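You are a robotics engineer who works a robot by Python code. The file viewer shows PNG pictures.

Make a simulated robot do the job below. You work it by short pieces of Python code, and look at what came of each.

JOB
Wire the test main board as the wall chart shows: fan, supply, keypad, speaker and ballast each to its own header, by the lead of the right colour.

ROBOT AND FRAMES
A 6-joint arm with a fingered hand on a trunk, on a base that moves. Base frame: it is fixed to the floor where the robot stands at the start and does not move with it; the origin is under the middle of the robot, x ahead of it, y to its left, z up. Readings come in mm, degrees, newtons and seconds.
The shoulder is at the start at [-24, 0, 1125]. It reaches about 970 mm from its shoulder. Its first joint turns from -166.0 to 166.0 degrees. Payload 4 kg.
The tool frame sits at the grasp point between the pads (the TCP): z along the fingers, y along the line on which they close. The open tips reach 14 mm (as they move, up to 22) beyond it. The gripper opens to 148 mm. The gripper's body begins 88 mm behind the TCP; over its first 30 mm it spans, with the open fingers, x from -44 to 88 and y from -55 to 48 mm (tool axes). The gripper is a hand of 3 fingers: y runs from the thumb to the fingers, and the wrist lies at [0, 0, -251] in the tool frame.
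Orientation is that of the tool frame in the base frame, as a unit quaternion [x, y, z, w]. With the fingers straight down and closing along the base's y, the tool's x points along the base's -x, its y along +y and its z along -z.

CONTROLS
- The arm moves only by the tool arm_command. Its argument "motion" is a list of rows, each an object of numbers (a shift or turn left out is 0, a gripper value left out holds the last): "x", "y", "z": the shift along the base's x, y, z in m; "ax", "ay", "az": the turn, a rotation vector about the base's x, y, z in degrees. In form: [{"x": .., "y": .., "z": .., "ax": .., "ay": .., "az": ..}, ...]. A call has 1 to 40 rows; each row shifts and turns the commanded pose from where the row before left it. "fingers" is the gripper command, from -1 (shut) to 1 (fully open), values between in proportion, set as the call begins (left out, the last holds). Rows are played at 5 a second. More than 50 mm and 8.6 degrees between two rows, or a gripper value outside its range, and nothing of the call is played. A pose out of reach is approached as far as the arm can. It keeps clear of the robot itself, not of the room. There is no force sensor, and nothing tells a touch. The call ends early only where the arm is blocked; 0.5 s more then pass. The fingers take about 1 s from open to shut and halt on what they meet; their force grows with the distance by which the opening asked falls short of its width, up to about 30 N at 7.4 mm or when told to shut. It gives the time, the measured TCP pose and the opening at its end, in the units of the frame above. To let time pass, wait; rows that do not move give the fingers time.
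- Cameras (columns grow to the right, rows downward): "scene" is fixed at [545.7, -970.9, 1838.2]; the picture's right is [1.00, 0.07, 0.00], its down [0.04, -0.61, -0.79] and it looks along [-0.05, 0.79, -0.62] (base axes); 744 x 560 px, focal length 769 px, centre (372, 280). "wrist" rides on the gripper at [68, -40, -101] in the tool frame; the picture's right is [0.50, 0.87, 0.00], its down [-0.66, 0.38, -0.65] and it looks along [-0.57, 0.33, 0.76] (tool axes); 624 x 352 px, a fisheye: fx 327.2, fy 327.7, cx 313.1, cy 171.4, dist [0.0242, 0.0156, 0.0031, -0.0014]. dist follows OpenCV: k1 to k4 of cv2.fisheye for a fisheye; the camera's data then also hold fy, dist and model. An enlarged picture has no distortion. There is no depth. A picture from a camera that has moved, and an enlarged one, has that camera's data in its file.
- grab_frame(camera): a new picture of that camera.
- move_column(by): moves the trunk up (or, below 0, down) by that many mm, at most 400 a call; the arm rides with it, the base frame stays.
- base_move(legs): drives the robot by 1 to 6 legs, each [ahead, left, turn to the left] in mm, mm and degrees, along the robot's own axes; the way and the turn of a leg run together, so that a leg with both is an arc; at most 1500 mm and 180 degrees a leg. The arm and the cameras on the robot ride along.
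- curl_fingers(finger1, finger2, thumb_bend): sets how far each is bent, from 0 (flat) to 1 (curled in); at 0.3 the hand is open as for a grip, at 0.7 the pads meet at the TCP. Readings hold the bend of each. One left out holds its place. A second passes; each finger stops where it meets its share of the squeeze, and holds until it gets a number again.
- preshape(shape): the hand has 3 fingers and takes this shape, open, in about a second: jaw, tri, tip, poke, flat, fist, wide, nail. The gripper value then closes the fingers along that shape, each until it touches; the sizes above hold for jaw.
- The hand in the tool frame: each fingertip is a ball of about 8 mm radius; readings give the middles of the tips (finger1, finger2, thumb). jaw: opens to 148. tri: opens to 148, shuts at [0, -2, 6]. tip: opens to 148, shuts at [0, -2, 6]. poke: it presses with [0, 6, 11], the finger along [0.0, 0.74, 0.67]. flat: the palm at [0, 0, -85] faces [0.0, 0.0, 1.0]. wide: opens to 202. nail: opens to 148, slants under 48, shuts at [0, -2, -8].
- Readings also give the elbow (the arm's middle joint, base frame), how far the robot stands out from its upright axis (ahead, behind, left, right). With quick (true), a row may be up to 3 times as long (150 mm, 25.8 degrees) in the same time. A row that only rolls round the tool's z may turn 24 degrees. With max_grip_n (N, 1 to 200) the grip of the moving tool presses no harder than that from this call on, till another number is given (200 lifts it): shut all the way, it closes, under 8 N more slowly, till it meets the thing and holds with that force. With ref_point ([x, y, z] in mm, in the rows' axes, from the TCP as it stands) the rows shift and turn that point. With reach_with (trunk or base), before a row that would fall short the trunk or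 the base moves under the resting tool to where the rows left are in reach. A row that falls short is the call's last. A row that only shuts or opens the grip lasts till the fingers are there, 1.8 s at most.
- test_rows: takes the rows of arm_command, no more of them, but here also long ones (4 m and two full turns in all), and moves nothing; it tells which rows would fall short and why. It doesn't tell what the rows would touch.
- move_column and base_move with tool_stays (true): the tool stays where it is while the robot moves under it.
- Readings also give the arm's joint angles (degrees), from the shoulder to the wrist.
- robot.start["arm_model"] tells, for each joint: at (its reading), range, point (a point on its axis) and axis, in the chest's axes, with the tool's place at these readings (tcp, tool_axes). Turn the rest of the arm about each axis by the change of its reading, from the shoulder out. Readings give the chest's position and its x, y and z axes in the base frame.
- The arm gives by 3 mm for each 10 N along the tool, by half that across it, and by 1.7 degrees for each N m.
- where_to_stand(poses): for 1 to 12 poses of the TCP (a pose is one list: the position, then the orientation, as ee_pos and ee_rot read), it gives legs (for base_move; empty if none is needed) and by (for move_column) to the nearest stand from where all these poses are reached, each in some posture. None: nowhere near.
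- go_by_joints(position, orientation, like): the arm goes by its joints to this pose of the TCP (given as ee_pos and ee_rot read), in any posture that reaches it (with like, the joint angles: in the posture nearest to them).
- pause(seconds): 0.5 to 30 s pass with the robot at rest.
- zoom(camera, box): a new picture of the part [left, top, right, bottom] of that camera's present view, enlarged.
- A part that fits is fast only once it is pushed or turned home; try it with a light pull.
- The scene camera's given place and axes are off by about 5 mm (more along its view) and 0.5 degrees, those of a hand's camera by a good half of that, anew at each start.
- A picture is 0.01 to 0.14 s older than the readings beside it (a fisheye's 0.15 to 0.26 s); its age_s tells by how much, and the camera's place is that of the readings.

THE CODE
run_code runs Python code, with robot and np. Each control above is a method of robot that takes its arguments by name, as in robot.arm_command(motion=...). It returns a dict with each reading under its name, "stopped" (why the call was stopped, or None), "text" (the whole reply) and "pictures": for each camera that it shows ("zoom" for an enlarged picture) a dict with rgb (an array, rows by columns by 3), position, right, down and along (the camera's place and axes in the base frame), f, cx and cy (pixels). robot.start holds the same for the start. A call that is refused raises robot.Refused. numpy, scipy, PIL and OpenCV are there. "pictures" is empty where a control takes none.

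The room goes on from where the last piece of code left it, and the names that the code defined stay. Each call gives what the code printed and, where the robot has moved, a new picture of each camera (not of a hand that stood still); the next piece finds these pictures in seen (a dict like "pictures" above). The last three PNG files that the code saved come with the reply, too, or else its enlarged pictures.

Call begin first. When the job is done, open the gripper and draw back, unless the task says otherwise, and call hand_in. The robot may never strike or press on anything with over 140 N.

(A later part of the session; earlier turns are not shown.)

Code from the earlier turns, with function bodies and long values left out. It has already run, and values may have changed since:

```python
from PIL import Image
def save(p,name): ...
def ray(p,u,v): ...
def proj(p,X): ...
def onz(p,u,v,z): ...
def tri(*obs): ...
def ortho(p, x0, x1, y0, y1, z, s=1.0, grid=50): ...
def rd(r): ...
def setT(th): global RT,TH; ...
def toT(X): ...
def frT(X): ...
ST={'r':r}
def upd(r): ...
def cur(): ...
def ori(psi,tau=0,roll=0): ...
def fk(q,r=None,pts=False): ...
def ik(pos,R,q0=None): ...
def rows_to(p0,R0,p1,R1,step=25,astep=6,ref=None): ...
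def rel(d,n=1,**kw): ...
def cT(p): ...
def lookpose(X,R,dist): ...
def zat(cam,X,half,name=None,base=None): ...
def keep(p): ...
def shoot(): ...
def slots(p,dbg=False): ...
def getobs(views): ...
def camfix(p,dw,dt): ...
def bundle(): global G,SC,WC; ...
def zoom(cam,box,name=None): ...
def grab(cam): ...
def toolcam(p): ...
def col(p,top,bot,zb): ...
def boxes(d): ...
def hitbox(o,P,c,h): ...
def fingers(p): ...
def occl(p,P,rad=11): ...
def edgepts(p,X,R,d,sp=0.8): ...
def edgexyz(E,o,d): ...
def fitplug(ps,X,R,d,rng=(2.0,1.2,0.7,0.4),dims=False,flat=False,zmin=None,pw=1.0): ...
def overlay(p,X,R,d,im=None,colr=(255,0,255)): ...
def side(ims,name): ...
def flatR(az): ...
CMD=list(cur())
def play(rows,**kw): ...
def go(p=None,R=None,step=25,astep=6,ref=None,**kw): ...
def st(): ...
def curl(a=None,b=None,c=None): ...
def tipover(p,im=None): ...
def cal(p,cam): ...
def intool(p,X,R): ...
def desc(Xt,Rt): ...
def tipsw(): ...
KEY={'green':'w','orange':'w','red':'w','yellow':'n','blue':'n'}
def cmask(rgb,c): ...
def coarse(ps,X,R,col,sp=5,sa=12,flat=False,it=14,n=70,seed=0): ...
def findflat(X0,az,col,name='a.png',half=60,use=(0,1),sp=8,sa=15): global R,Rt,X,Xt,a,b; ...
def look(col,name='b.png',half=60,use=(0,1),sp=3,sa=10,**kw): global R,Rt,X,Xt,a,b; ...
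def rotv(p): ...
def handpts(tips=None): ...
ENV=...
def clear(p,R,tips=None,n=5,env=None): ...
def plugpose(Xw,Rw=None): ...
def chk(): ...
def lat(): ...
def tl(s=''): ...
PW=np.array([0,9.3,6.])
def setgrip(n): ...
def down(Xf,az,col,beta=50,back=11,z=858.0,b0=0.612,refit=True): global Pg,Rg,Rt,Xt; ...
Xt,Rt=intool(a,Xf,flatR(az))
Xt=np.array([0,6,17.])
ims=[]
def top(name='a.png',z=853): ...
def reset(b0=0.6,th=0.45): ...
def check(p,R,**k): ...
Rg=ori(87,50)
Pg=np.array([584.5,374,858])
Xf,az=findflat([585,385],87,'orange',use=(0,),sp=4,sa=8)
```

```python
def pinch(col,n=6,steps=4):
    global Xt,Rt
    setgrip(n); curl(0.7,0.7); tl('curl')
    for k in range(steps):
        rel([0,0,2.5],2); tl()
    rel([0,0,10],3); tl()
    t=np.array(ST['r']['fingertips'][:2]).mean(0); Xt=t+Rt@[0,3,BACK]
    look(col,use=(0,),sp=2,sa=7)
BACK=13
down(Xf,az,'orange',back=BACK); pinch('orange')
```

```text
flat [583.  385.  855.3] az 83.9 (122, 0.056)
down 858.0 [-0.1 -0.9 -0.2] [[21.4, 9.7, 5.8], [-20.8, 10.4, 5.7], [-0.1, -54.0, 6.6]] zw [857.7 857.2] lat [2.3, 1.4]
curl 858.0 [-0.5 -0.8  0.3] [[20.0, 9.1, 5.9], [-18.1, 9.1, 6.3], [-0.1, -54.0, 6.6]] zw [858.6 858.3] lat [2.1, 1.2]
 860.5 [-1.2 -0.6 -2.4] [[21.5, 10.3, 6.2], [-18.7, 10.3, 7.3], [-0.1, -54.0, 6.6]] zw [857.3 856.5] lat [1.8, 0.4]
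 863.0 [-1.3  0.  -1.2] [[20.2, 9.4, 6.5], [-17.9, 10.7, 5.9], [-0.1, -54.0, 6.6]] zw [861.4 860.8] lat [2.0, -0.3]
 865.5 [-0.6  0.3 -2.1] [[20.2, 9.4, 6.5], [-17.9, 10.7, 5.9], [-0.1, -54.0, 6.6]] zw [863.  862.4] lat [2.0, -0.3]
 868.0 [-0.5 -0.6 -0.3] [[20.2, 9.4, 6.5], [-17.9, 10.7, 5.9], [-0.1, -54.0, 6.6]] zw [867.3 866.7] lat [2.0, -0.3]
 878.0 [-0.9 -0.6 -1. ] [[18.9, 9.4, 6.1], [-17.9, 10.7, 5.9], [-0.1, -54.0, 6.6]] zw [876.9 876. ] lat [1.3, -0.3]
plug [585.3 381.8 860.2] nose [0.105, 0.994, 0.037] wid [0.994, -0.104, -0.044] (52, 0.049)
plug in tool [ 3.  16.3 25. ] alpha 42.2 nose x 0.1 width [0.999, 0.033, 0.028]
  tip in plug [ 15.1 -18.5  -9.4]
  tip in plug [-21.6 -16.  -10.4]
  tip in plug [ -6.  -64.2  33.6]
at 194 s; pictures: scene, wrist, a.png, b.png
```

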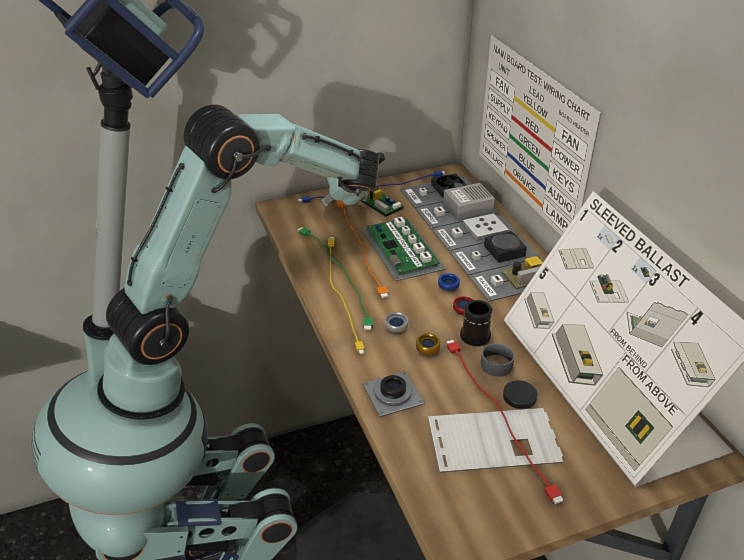

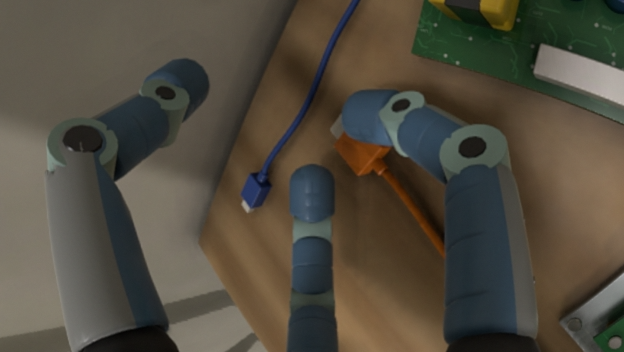

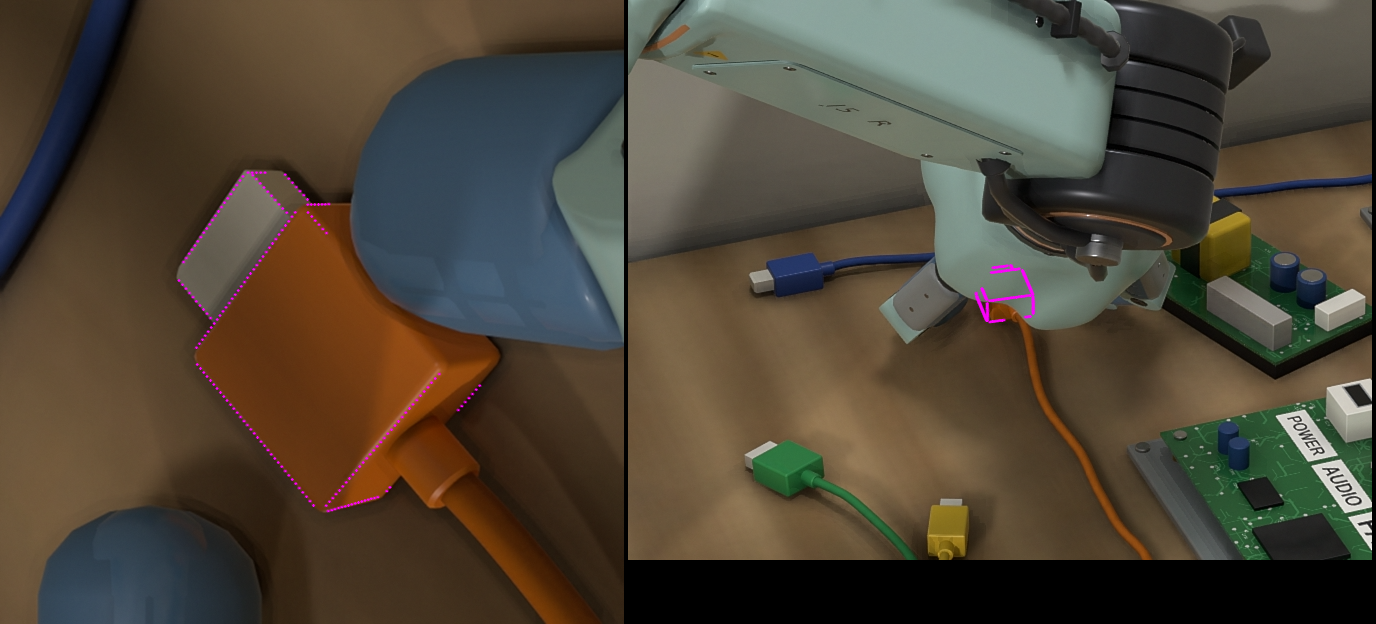

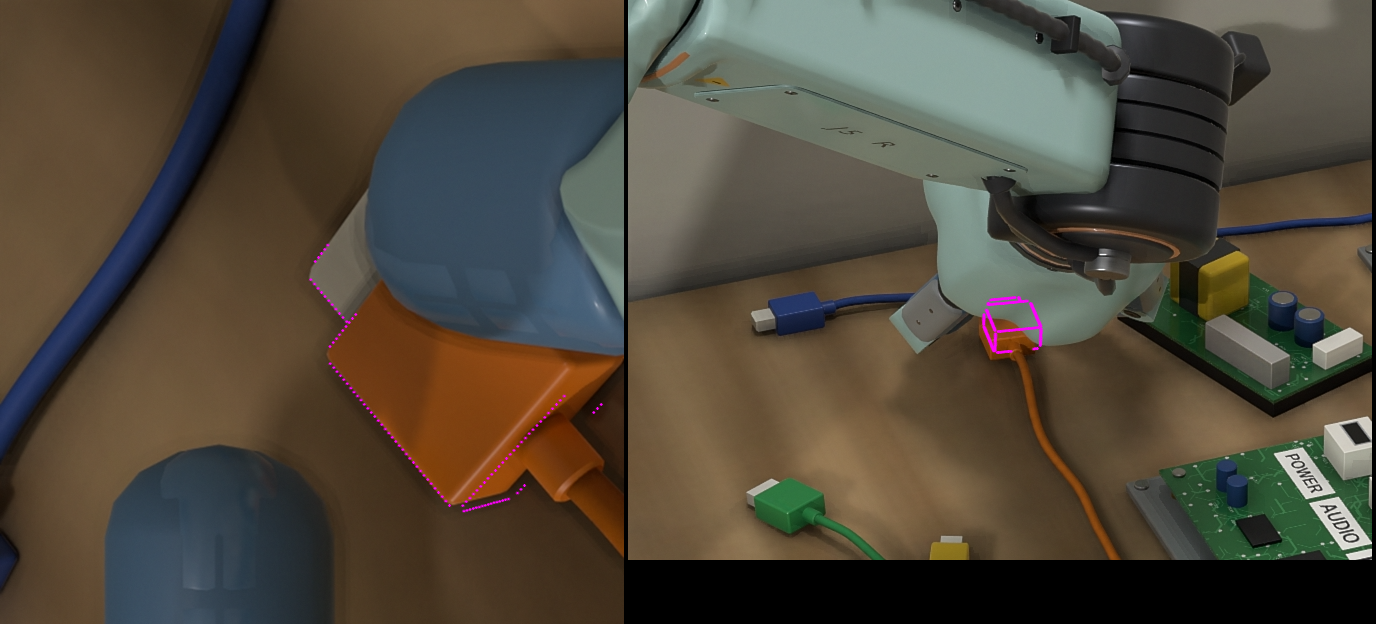

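```python
def zoff():
    w=grab('wrist'); p1,_=cur(); return ((w['tool'][0]*3-CMD[0])/2-CMD[0])[2] if np.linalg.norm(w['tool'][0]-CMD[0])<1.5 else (w['tool'][0]-CMD[0])[2]
def down(Xf,az,col,beta=50,back=13,dz=0.0,refit=True):
    global Rg,Pg,Xt,Rt,PW,BACK
    BACK=back; wide=KEY[col]=='w'; PW=np.array([0,9.3 if wide else 7.8,6.]); b0=0.623 if wide else 0.638
    Rg=ori(az,beta); Pg=Xf-back*flatR(az)[:,2]; Pg[2]=859.6
    go(Pg+[0,0,11],Rg,ref=PW,step=12); o=[zoff()]
    if refit:
        Xf,az=findflat(Xf,az,col,use=(0,),sp=1.5,sa=3); Rg=ori(az,beta); Pg=Xf-back*flatR(az)[:,2]; Pg[2]=859.6
    go(Pg+[0,0,7],Rg,ref=PW,step=6); o.append(zoff()); curl(b0,b0); go(Pg+[0,0,3.5],Rg,ref=PW); o.append(zoff()); print('zoff',np.round(o,1))
    go(Pg+[0,0,dz-0.8*np.mean(o)],Rg,ref=PW,step=3); tl('down')
    Xt,Rt=intool(grab('wrist'),Xf,flatR(az))
def snap(): return zoom('wrist',[280,80,400,200])['rgb'][::2,::2]
def pinch(col,n=4,n2=9,press=2.0):
    global Xt,Rt
    setgrip(n); curl(0.7,0.7); tl('curl'); upd(robot.pause(seconds=0.6)); tl('wait'); ims=[snap()]
    rel([0,0,-press],2); tl('press'); ims.append(snap())
    setgrip(n2); tl('firm')
    for k in range(3):
        rel([0,0,3],2); tl()
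    ims.append(snap()); rel([0,0,10],3); tl(); ims.append(snap()); side(ims,'c.png')
    t=np.array(ST['r']['fingertips'][:2]).mean(0); Xt=t+Rt@[0,3,BACK]
    look(col,use=(0,),sp=2,sa=7)
reset()
down(Xf,az,'orange'); pinch('orange')
```

```text
reset 878.0 [-0.   0.1 -0.2] [[24.4, 14.5, 6.0], [-23.6, 13.2, 6.4], [-0.2, -54.0, 5.6]] zw [873.9 874.6] lat [-0.4, 0.4]
flat [584.2 385.1 855. ] az 83.8 (132, 0.059)
zoff [ 0.2 -0.8  0.2]
down 859.7 [-0.7  0.7  1. ] [[19.5, 10.6, 6.2], [-19.7, 11.6, 6.1], [-0.2, -54.0, 5.6]] zw [859.6 858.9] lat [0.6, -0.2]
curl 859.7 [-1.   0.6 -0.7] [[18.4, 10.1, 5.2], [-16.8, 9.2, 4.7], [-0.2, -54.0, 5.6]] zw [858.9 860. ] lat [0.5, 0.4]
wait 859.7 [-1.1  0.6 -0.6] [[17.6, 9.9, 5.0], [-16.8, 9.2, 4.7], [-0.2, -54.0, 5.6]] zw [859.4 860. ] lat [0.2, 0.4]
press 857.7 [-1.2 -0.1 -0.2] [[16.9, 8.9, 4.7], [-16.8, 9.2, 4.7], [-0.2, -54.0, 5.6]] zw [858.7 858.4] lat [0.7, 0.4]
firm 857.7 [-1.4 -0.3 -0.3] [[16.9, 8.9, 4.7], [-16.6, 7.9, 5.4], [-0.2, -54.0, 5.6]] zw [858.6 858.8] lat [0.7, 1.5]
 860.7 [-1.4 -0.8 -0.4] [[17.5, 9.4, 6.5], [-16.9, 8.4, 6.1], [-0.2, -54.0, 5.6]] zw [860.  860.9] lat [0.6, 1.2]
 863.7 [-1.3 -0.5 -0.2] [[17.5, 9.4, 6.5], [-16.0, 5.3, 6.3], [-0.2, -54.0, 5.6]] zw [863.2 866.3] lat [0.6, 3.4]
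 866.7 [-1.  -0.1 -1.5] [[17.5, 9.4, 6.5], [-16.1, 6.7, 6.9], [-0.2, -54.0, 5.6]] zw [864.9 866.6] lat [0.6, 2.2]
 876.7 [-0.8  0.8 -0.5] [[17.5, 9.4, 6.5], [-16.3, 4.2, 6.2], [-0.2, -54.0, 5.6]] zw [875.9 880. ] lat [0.6, 4.5]
plug [585.7 386.9 875.1] nose [0.273, 0.958, 0.085] wid [0.958, -0.263, -0.114] (124, 0.041)
plug in tool [ 1.5  0.8 17.9] alpha 45.1 nose x 9.6 width [0.981, 0.188, -0.045]
  tip in plug [ 17.8  -3.8 -11.3]
  tip in plug [-16.3  -4.2 -13.5]
  tip in plug [-11.5 -46.5  29.4]
at 211 s; pictures: scene, wrist, a.png, c.png, b.png
```

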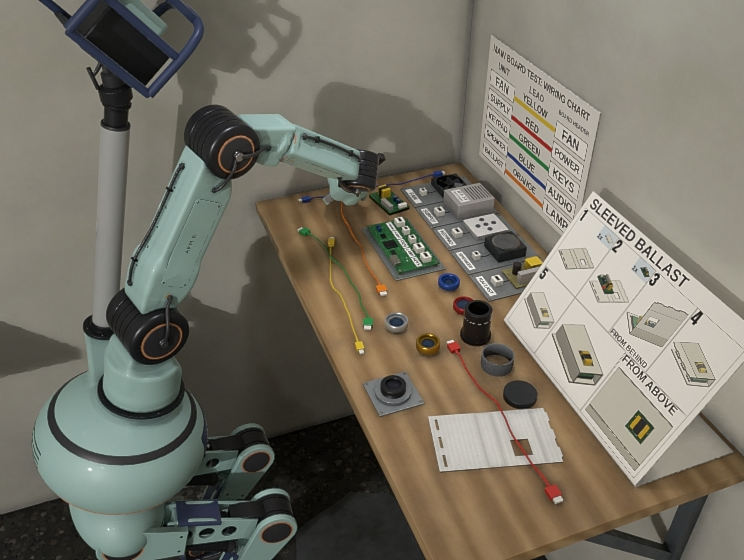

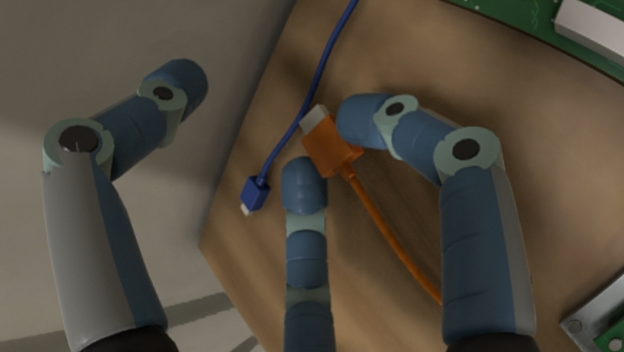

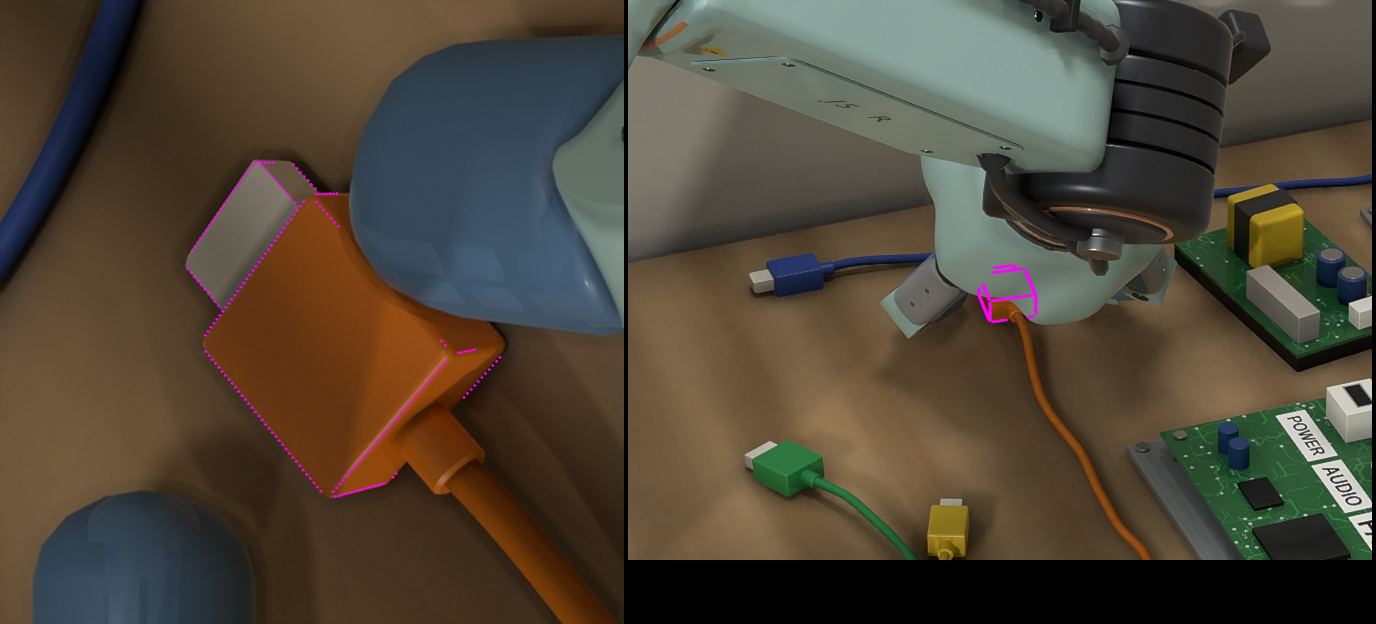

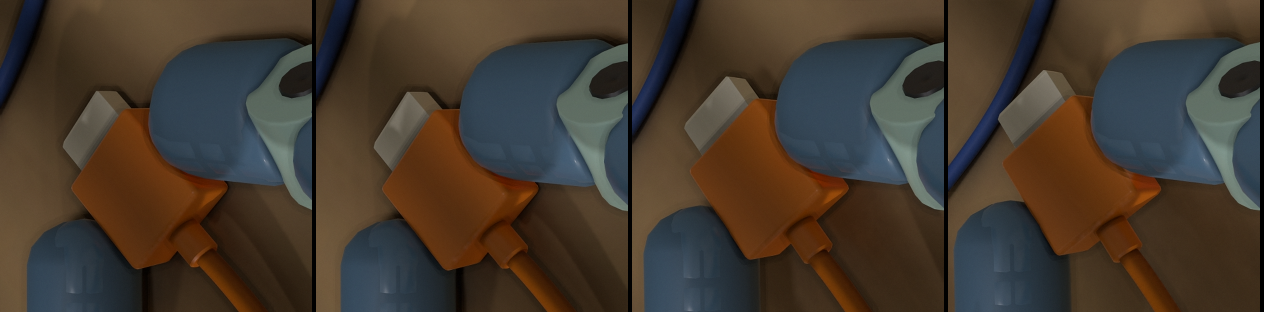

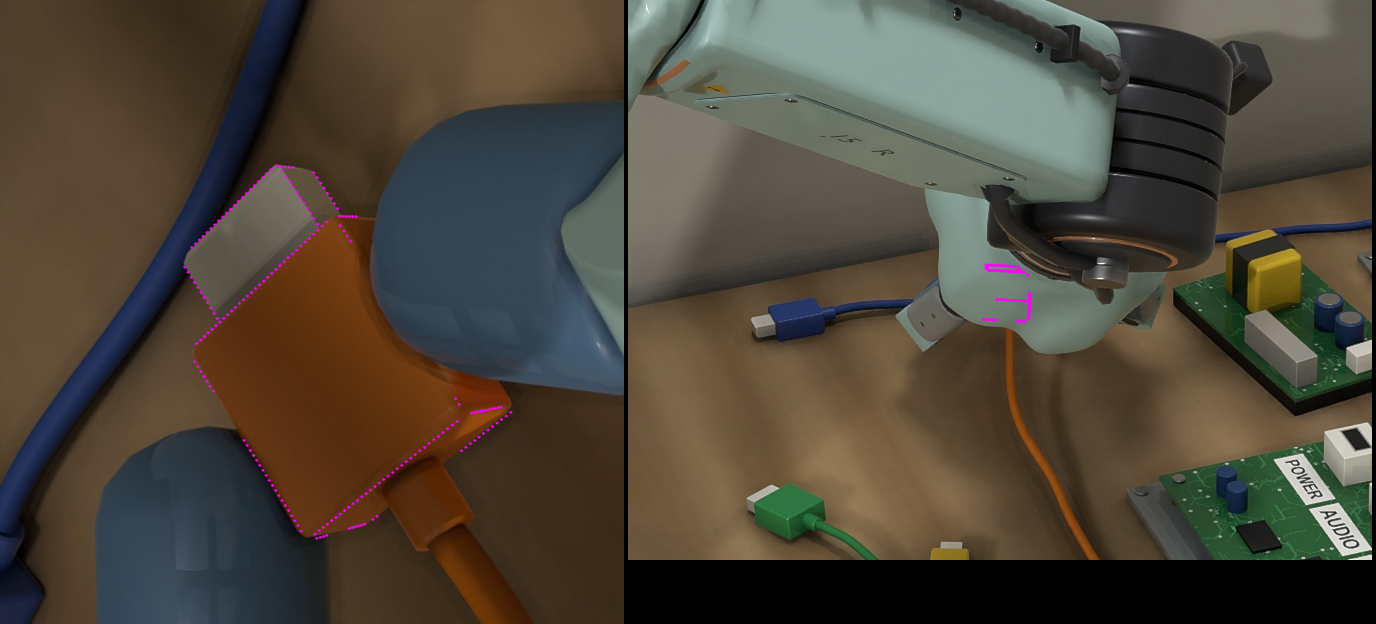

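```python
for k in range(3):
    upd(robot.pause(seconds=1)); tl()
rel([-5,-10,25],4); tl()
look('orange',use=(0,),sp=2,sa=7)
```

```text
876.7 [-0.9  0.7 -0.8] [[17.5, 9.4, 6.5], [-16.0, 3.5, 8.4], [-0.2, -54.0, 5.6]] zw [875.5 878.8] lat [0.6, 5.0]
 876.7 [-0.9  0.7 -0.8] [[15.3, 9.3, 5.1], [-15.5, 2.6, 7.9], [-0.2, -54.0, 5.6]] zw [876.5 879.8] lat [-0.4, 5.5]
 876.7 [-0.9  0.7 -0.8] [[15.3, 9.3, 5.1], [-15.5, 2.6, 7.9], [-0.2, -54.0, 5.6]] zw [876.5 879.8] lat [-0.4, 5.5]
 901.7 [-1.3 -0.2 -0.4] [[15.3, 9.3, 5.1], [-15.5, 2.6, 7.9], [-0.2, -54.0, 5.6]] zw [901.9 905.2] lat [-0.4, 5.5]
plug [581.6 378.  901.6] nose [0.377, 0.914, 0.151] wid [0.92, -0.352, -0.171] (115, 0.054)
plug in tool [ 2.4 -1.6 18.3] alpha 49.0 nose x 15.9 width [0.953, 0.292, -0.079]
  tip in plug [ 16.5  -5.1 -12.7]
  tip in plug [-15.   -3.2 -14.5]
  tip in plug [-16.8 -42.1  29.4]
at 215 s; pictures: scene, wrist, b.png
```

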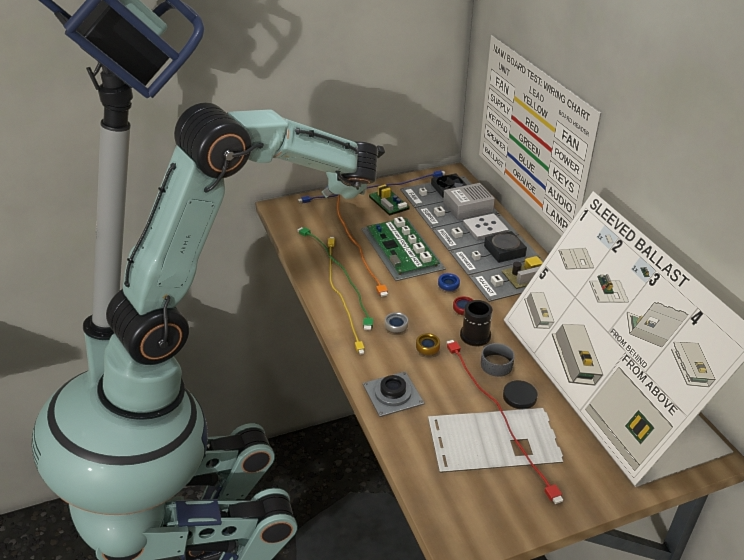

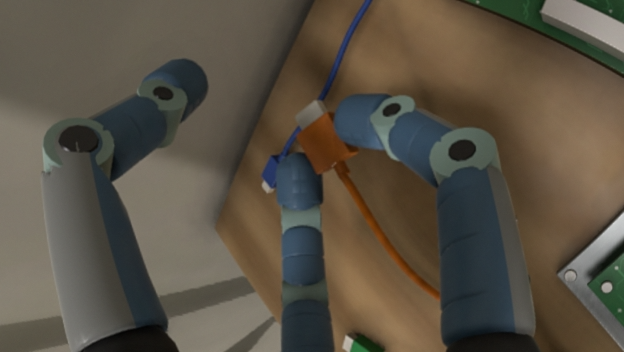

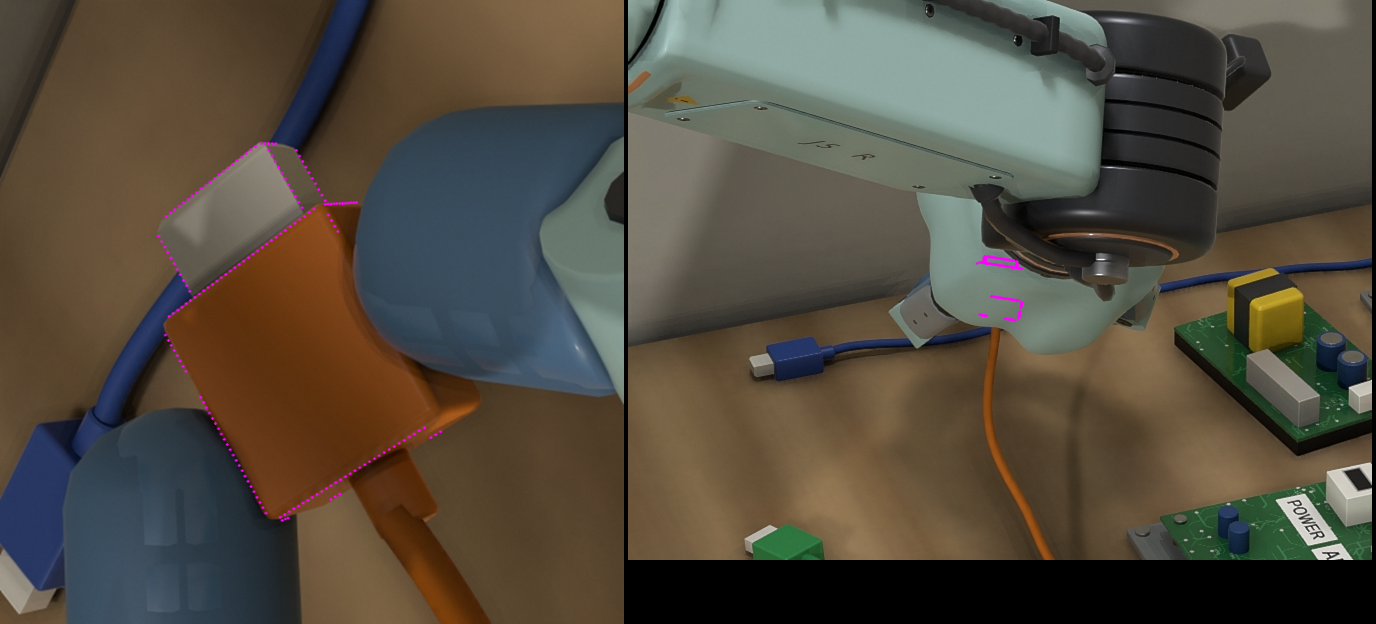

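```python
go([550,345,880],ref=PW,step=10); go([550,345,867],ref=PW,step=5); tl()
ims=[snap()]
for c in (0.66,0.72,0.8):
    curl(None,None,c); upd(robot.pause(seconds=1.5)); tl(str(c)); ims.append(snap())
side(ims,'a.png')
```

```text
867.0 [-0.6  0.4 -0.6] [[15.3, 9.3, 5.1], [-15.5, 2.6, 7.9], [-0.2, -54.0, 5.6]] zw [867.  870.3] lat [-0.4, 5.5]
0.66 867.0 [-0.7  0.3 -0.6] [[16.0, 8.2, 7.3], [-15.6, 1.2, 7.8], [0.3, -41.4, 8.9]] zw [866.4 871.5] lat [0.9, 6.8]
0.72 867.0 [-0.7  0.3 -0.6] [[15.9, 7.1, 7.1], [-15.9, -2.0, 9.9], [-0.2, -4.6, 3.4]] zw [867.4 872.6] lat [1.8, 9.7]
0.8 867.0 [-0.7  0.3 -0.5] [[13.4, 5.7, 7.5], [-14.9, -2.7, 9.9], [0.0, 10.1, -10.3]] zw [868.3 873.2] lat [1.8, 9.8]
at 226 s; pictures: scene, wrist, a.png
```

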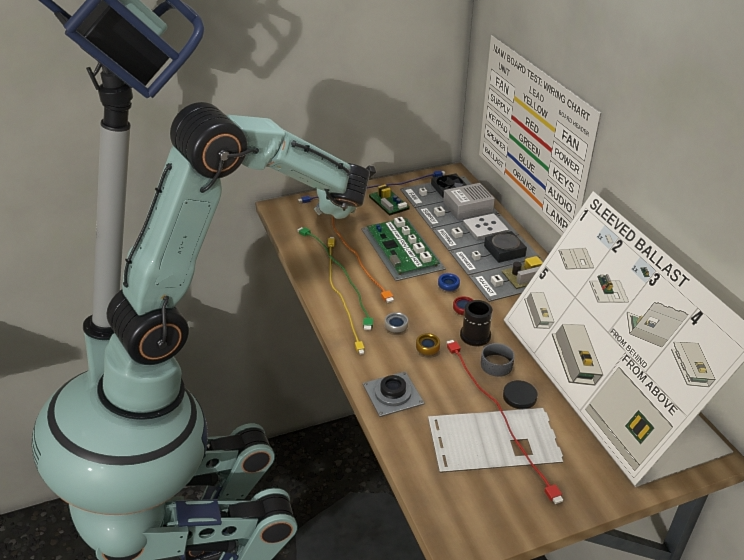

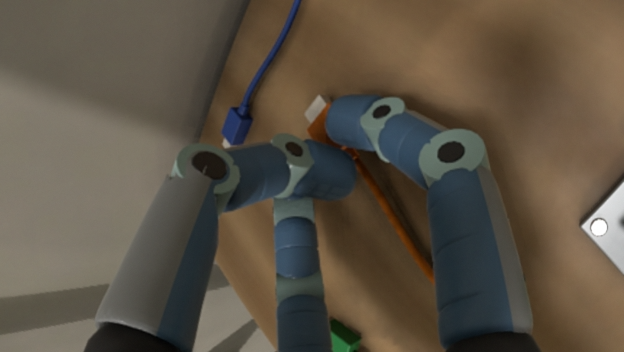

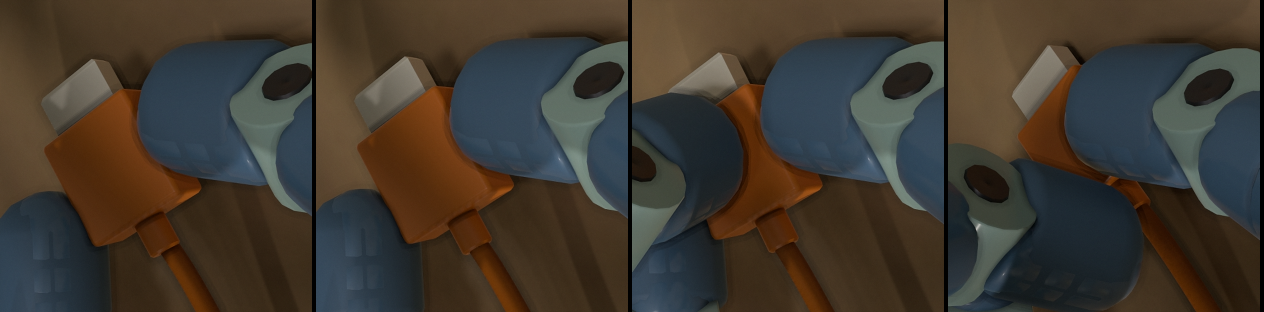

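```python
w=grab('wrist'); X0=onz(w,322,112,858); print(X0)
go([530,310,930],ori(88,35),ref=PW)
def reset(b0=0.6,th=1.0):
    print('clear for opening',clear(*CMD,tips=[[71,41,6],[-71,41,6],[0,-82,6]],n=2))
    assert clear(*CMD,tips=[[71,41,6],[-71,41,6],[0,-82,6]],n=1)[0][2]>5
    setgrip(30); upd(robot.preshape(shape='jaw')); play([{}]*2,fingers=-0.3); curl(b0,b0,th); curl(b0,b0,th); tl('reset')
ENV.update({'lpcb':(655,730,285,398,859),'ltraf':(670,710,350,388,886),'lblock':(660,690,295,345,874),'lcaps':(690,720,290,345,876)})
reset()
Xf,az=findflat(X0,85,'orange',use=(0,),sp=5,sa=10)
```

```text
[555.  367.6 858. ]
clear for opening [('f1.0', 'caps', 48.2), ('f1.0', 'pcb', 49.8)]
reset 930.0 [-1.1  1.4 -0.8] [[22.1, 13.8, 6.1], [-22.7, 13.3, 5.8], [-0.6, 27.8, -39.4]] zw [926.5 927.1] lat [-0.9, -0.2]
flat [553.4 366.4 855. ] az 79.0 (188, 0.062)
at 233 s; pictures: scene, wrist, a.png
```

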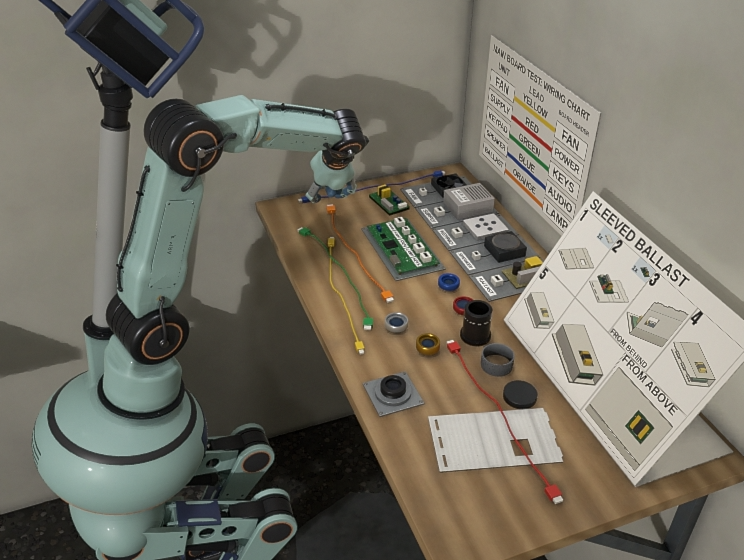

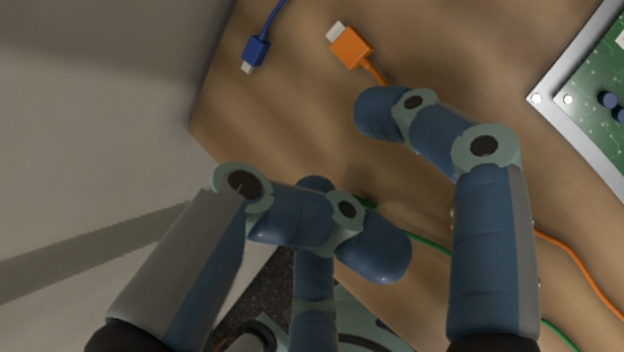

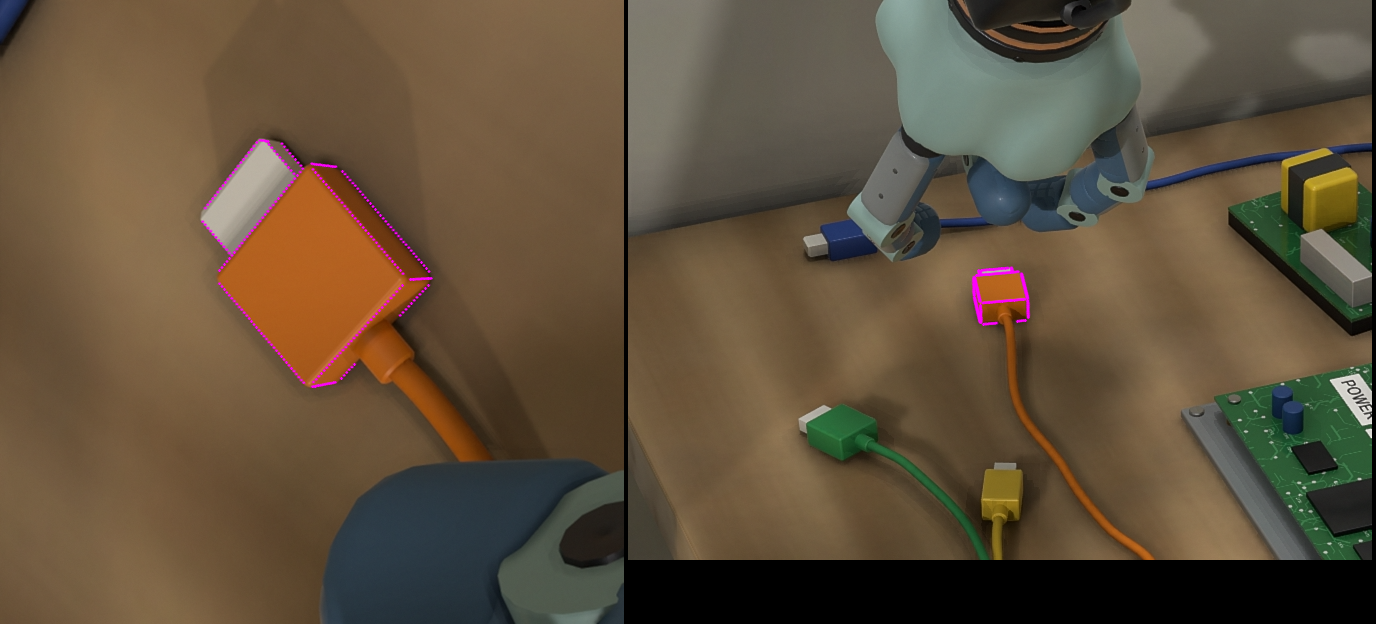

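```python
def down(Xf,az,col,beta=50,back=13,dz=0.0,refit=True,db=0.0):
    global Rg,Pg,Xt,Rt,PW,BACK
    BACK=back; wide=KEY[col]=='w'; PW=np.array([0,9.3 if wide else 7.8,6.]); b0=(0.623 if wide else 0.638)+db
    Rg=ori(az,beta); Pg=Xf-back*flatR(az)[:,2]; Pg[2]=859.6
    go(Pg+[0,0,11],Rg,ref=PW,step=12); o=[zoff()]
    if refit:
        Xf,az=findflat(Xf,az,col,use=(0,),sp=1.5,sa=3); Rg=ori(az,beta); Pg=Xf-back*flatR(az)[:,2]; Pg[2]=859.6
    go(Pg+[0,0,7],Rg,ref=PW,step=6); o.append(zoff()); curl(b0,b0); go(Pg+[0,0,3.5],Rg,ref=PW); o.append(zoff()); print('zoff',np.round(o,1))
    go(Pg+[0,0,dz-0.8*np.mean(o)],Rg,ref=PW,step=3); tl('down')
    Xt,Rt=intool(grab('wrist'),Xf,flatR(az))
setgrip(6)
down(Xf,az,'orange',beta=50,back=12,dz=-0.6,db=-0.011)
curl(0.7,0.7); tl('curl'); upd(robot.pause(seconds=1)); tl('wait'); ims=[snap()]
for k in range(3):
    rel([0,0,3],2); tl(); ims.append(snap())
side(ims,'c.png')
```

```text
flat [552.6 367.1 855. ] az 78.4 (129, 0.08)
zoff [-1.2 -1.5 -0.9]
down 860.0 [-0.3  1.3  0.1] [[20.7, 10.9, 6.1], [-21.5, 10.4, 6.2], [0.1, 28.4, -38.7]] zw [858.7 859. ] lat [0.9, 1.7]
curl 860.0 [-0.5  0.9 -0.2] [[19.2, 11.1, 5.2], [-18.9, 11.1, 5.8], [0.1, 28.4, -38.7]] zw [858.9 858.5] lat [-0.0, -0.2]
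wait 860.0 [-0.5  0.9 -0.2] [[19.2, 11.1, 5.2], [-20.3, 10.7, 5.9], [0.6, 28.3, -38.9]] zw [858.9 858.7] lat [-0.0, 0.9]
 863.0 [0.1 0.3 0.6] [[20.4, 12.3, 6.7], [-20.2, 11.6, 6.2], [0.5, 29.2, -38.7]] zw [860.8 861.6] lat [-0.5, 0.1]
 866.0 [-0.3  1.2 -1.1] [[20.4, 12.3, 6.7], [-20.2, 11.6, 6.2], [0.5, 29.2, -38.7]] zw [862.1 862.9] lat [-0.5, 0.1]
 869.0 [-0.9 -0.8 -1.7] [[20.4, 12.3, 6.7], [-20.2, 11.6, 6.2], [0.5, 29.2, -38.7]] zw [864.5 865.3] lat [-0.5, 0.1]
at 244 s; pictures: scene, wrist, a.png, c.png
```

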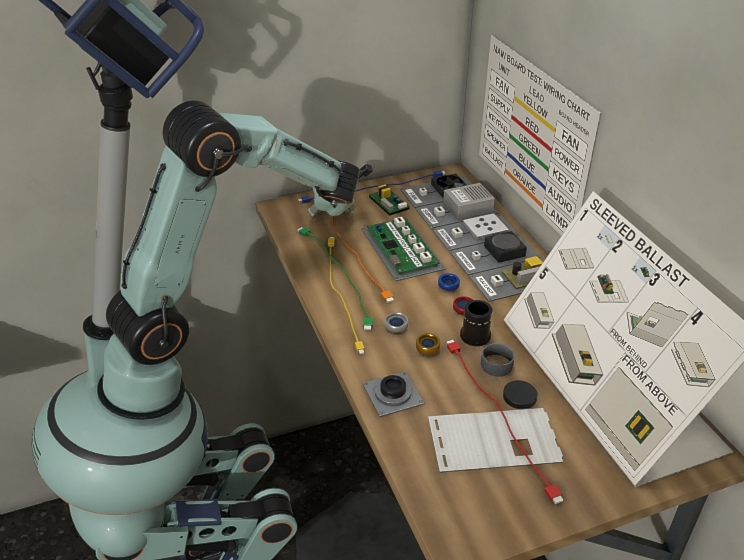

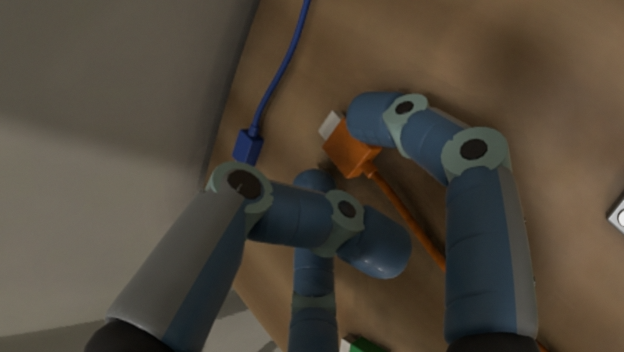

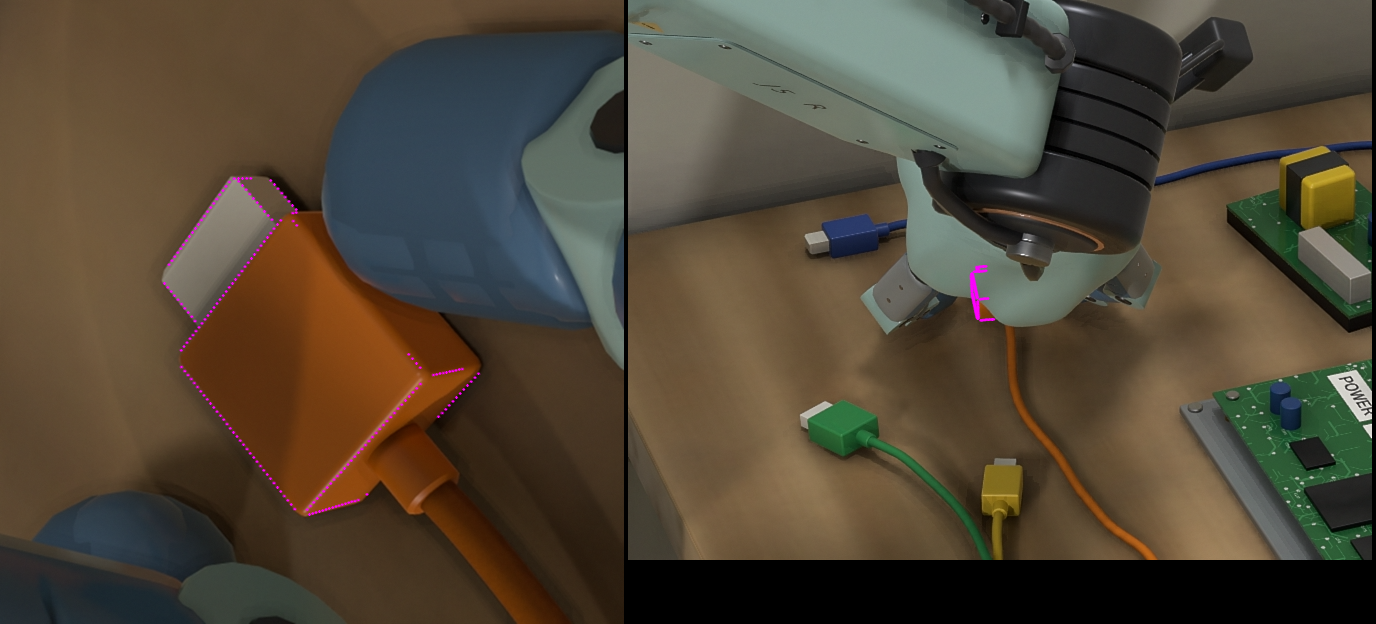

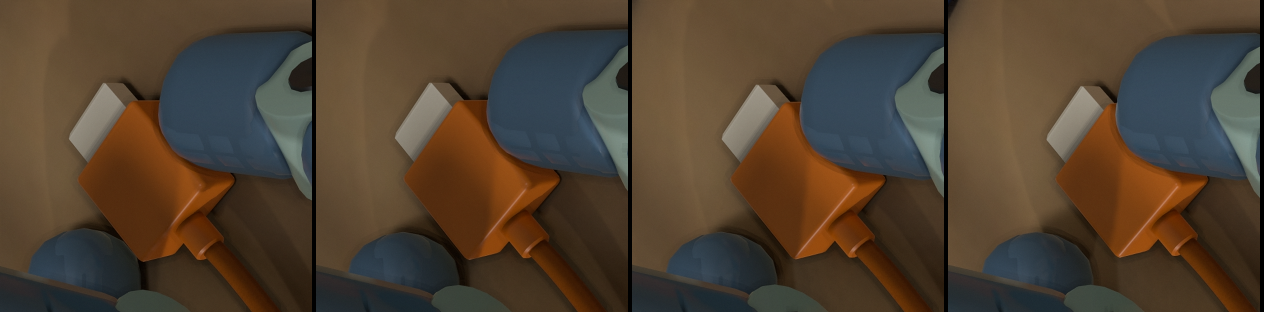

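```python
rel([0,0,8],2); setgrip(30); curl(0.6,0.6); tl()
def pinch(col,n=5,n2=None,press=2.0):
    global Xt,Rt
    setgrip(n); curl(0.7,0.7); tl('curl'); upd(robot.pause(seconds=1.0)); tl('wait'); ims=[snap()]
    rel([0,0,-press],2); tl('press'); upd(robot.pause(seconds=1.0)); ims.append(snap())
    if n2: setgrip(n2); tl('firm')
    for k in range(3):
        rel([0,0,3],2); tl()
    ims.append(snap()); rel([0,0,10],3); upd(robot.pause(seconds=2.0)); tl(); ims.append(snap()); side(ims,'c.png')
    t=np.array(ST['r']['fingertips'][:2]).mean(0); Xt=t+Rt@[0,3,BACK]
    look(col,use=(0,),sp=2,sa=7)
down(Xf,az,'orange',beta=52,back=12,dz=0); pinch('orange')
```

```text
877.0 [-0.8  1.3 -1.7] [[22.8, 12.8, 6.2], [-23.4, 12.9, 5.6], [0.3, 27.7, -37.9]] zw [872.4 872.7] lat [0.3, 0.5]
flat [552.4 367.6 855.1] az 78.1 (134, 0.099)
zoff [-0.9 -0.3 -0.5]
down 860.1 [ 0.1  0.1 -1.4] [[19.8, 11.4, 6.4], [-19.4, 11.0, 6.3], [0.3, 27.7, -37.9]] zw [856.8 857.2] lat [0.0, 0.2]
curl 860.1 [1.  0.2 0.8] [[17.9, 11.1, 6.6], [-17.3, 10.1, 6.9], [0.2, 27.7, -38.0]] zw [859.1 859.7] lat [-0.7, -0.1]
wait 860.1 [1.  0.3 0.9] [[17.9, 11.1, 6.6], [-17.3, 10.1, 6.9], [0.2, 27.7, -38.0]] zw [859.2 859.8] lat [-0.7, -0.1]
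press 858.1 [-0.4  0.1  0.3] [[18.3, 8.8, 6.2], [-17.6, 7.9, 6.0], [0.2, 27.7, -38.0]] zw [858.7 859.5] lat [1.5, 2.0]
 861.1 [0.3 0.5 0.8] [[18.1, 10.5, 6.9], [-16.7, 9.3, 6.8], [0.6, 27.7, -39.3]] zw [860.4 861.4] lat [-0.0, 0.3]
 864.1 [ 0.3 -0.1 -0.3] [[17.5, 11.9, 7.0], [-16.7, 9.3, 6.8], [0.6, 27.7, -39.3]] zw [861.1 863.3] lat [-1.6, 0.3]
 867.1 [-1.2  0.6 -1.2] [[17.5, 11.9, 7.0], [-16.7, 9.3, 6.8], [0.6, 27.7, -39.3]] zw [863.2 865.4] lat [-1.6, 0.3]
 877.1 [ 0.3 -0.5  0.9] [[17.5, 11.9, 7.0], [-16.7, 9.3, 6.8], [0.0, 28.2, -39.1]] zw [875.3 877.5] lat [-1.6, 0.3]
plug [552.3 367.6 855.1] nose [0.178, 0.984, -0.007] wid [0.984, -0.178, -0.006] (72, 0.048)
plug in tool [-0.4 19.2 29.1] alpha 37.7 nose x -1.5 width [1.0, -0.013, 0.024]
  tip in plug [ 17.5 -19.4 -13.5]
  tip in plug [-16.7 -21.4 -11.1]
  tip in plug [ -1.3 -34.6 -59.4]
at 260 s; pictures: scene, wrist, a.png, c.png, b.png
```

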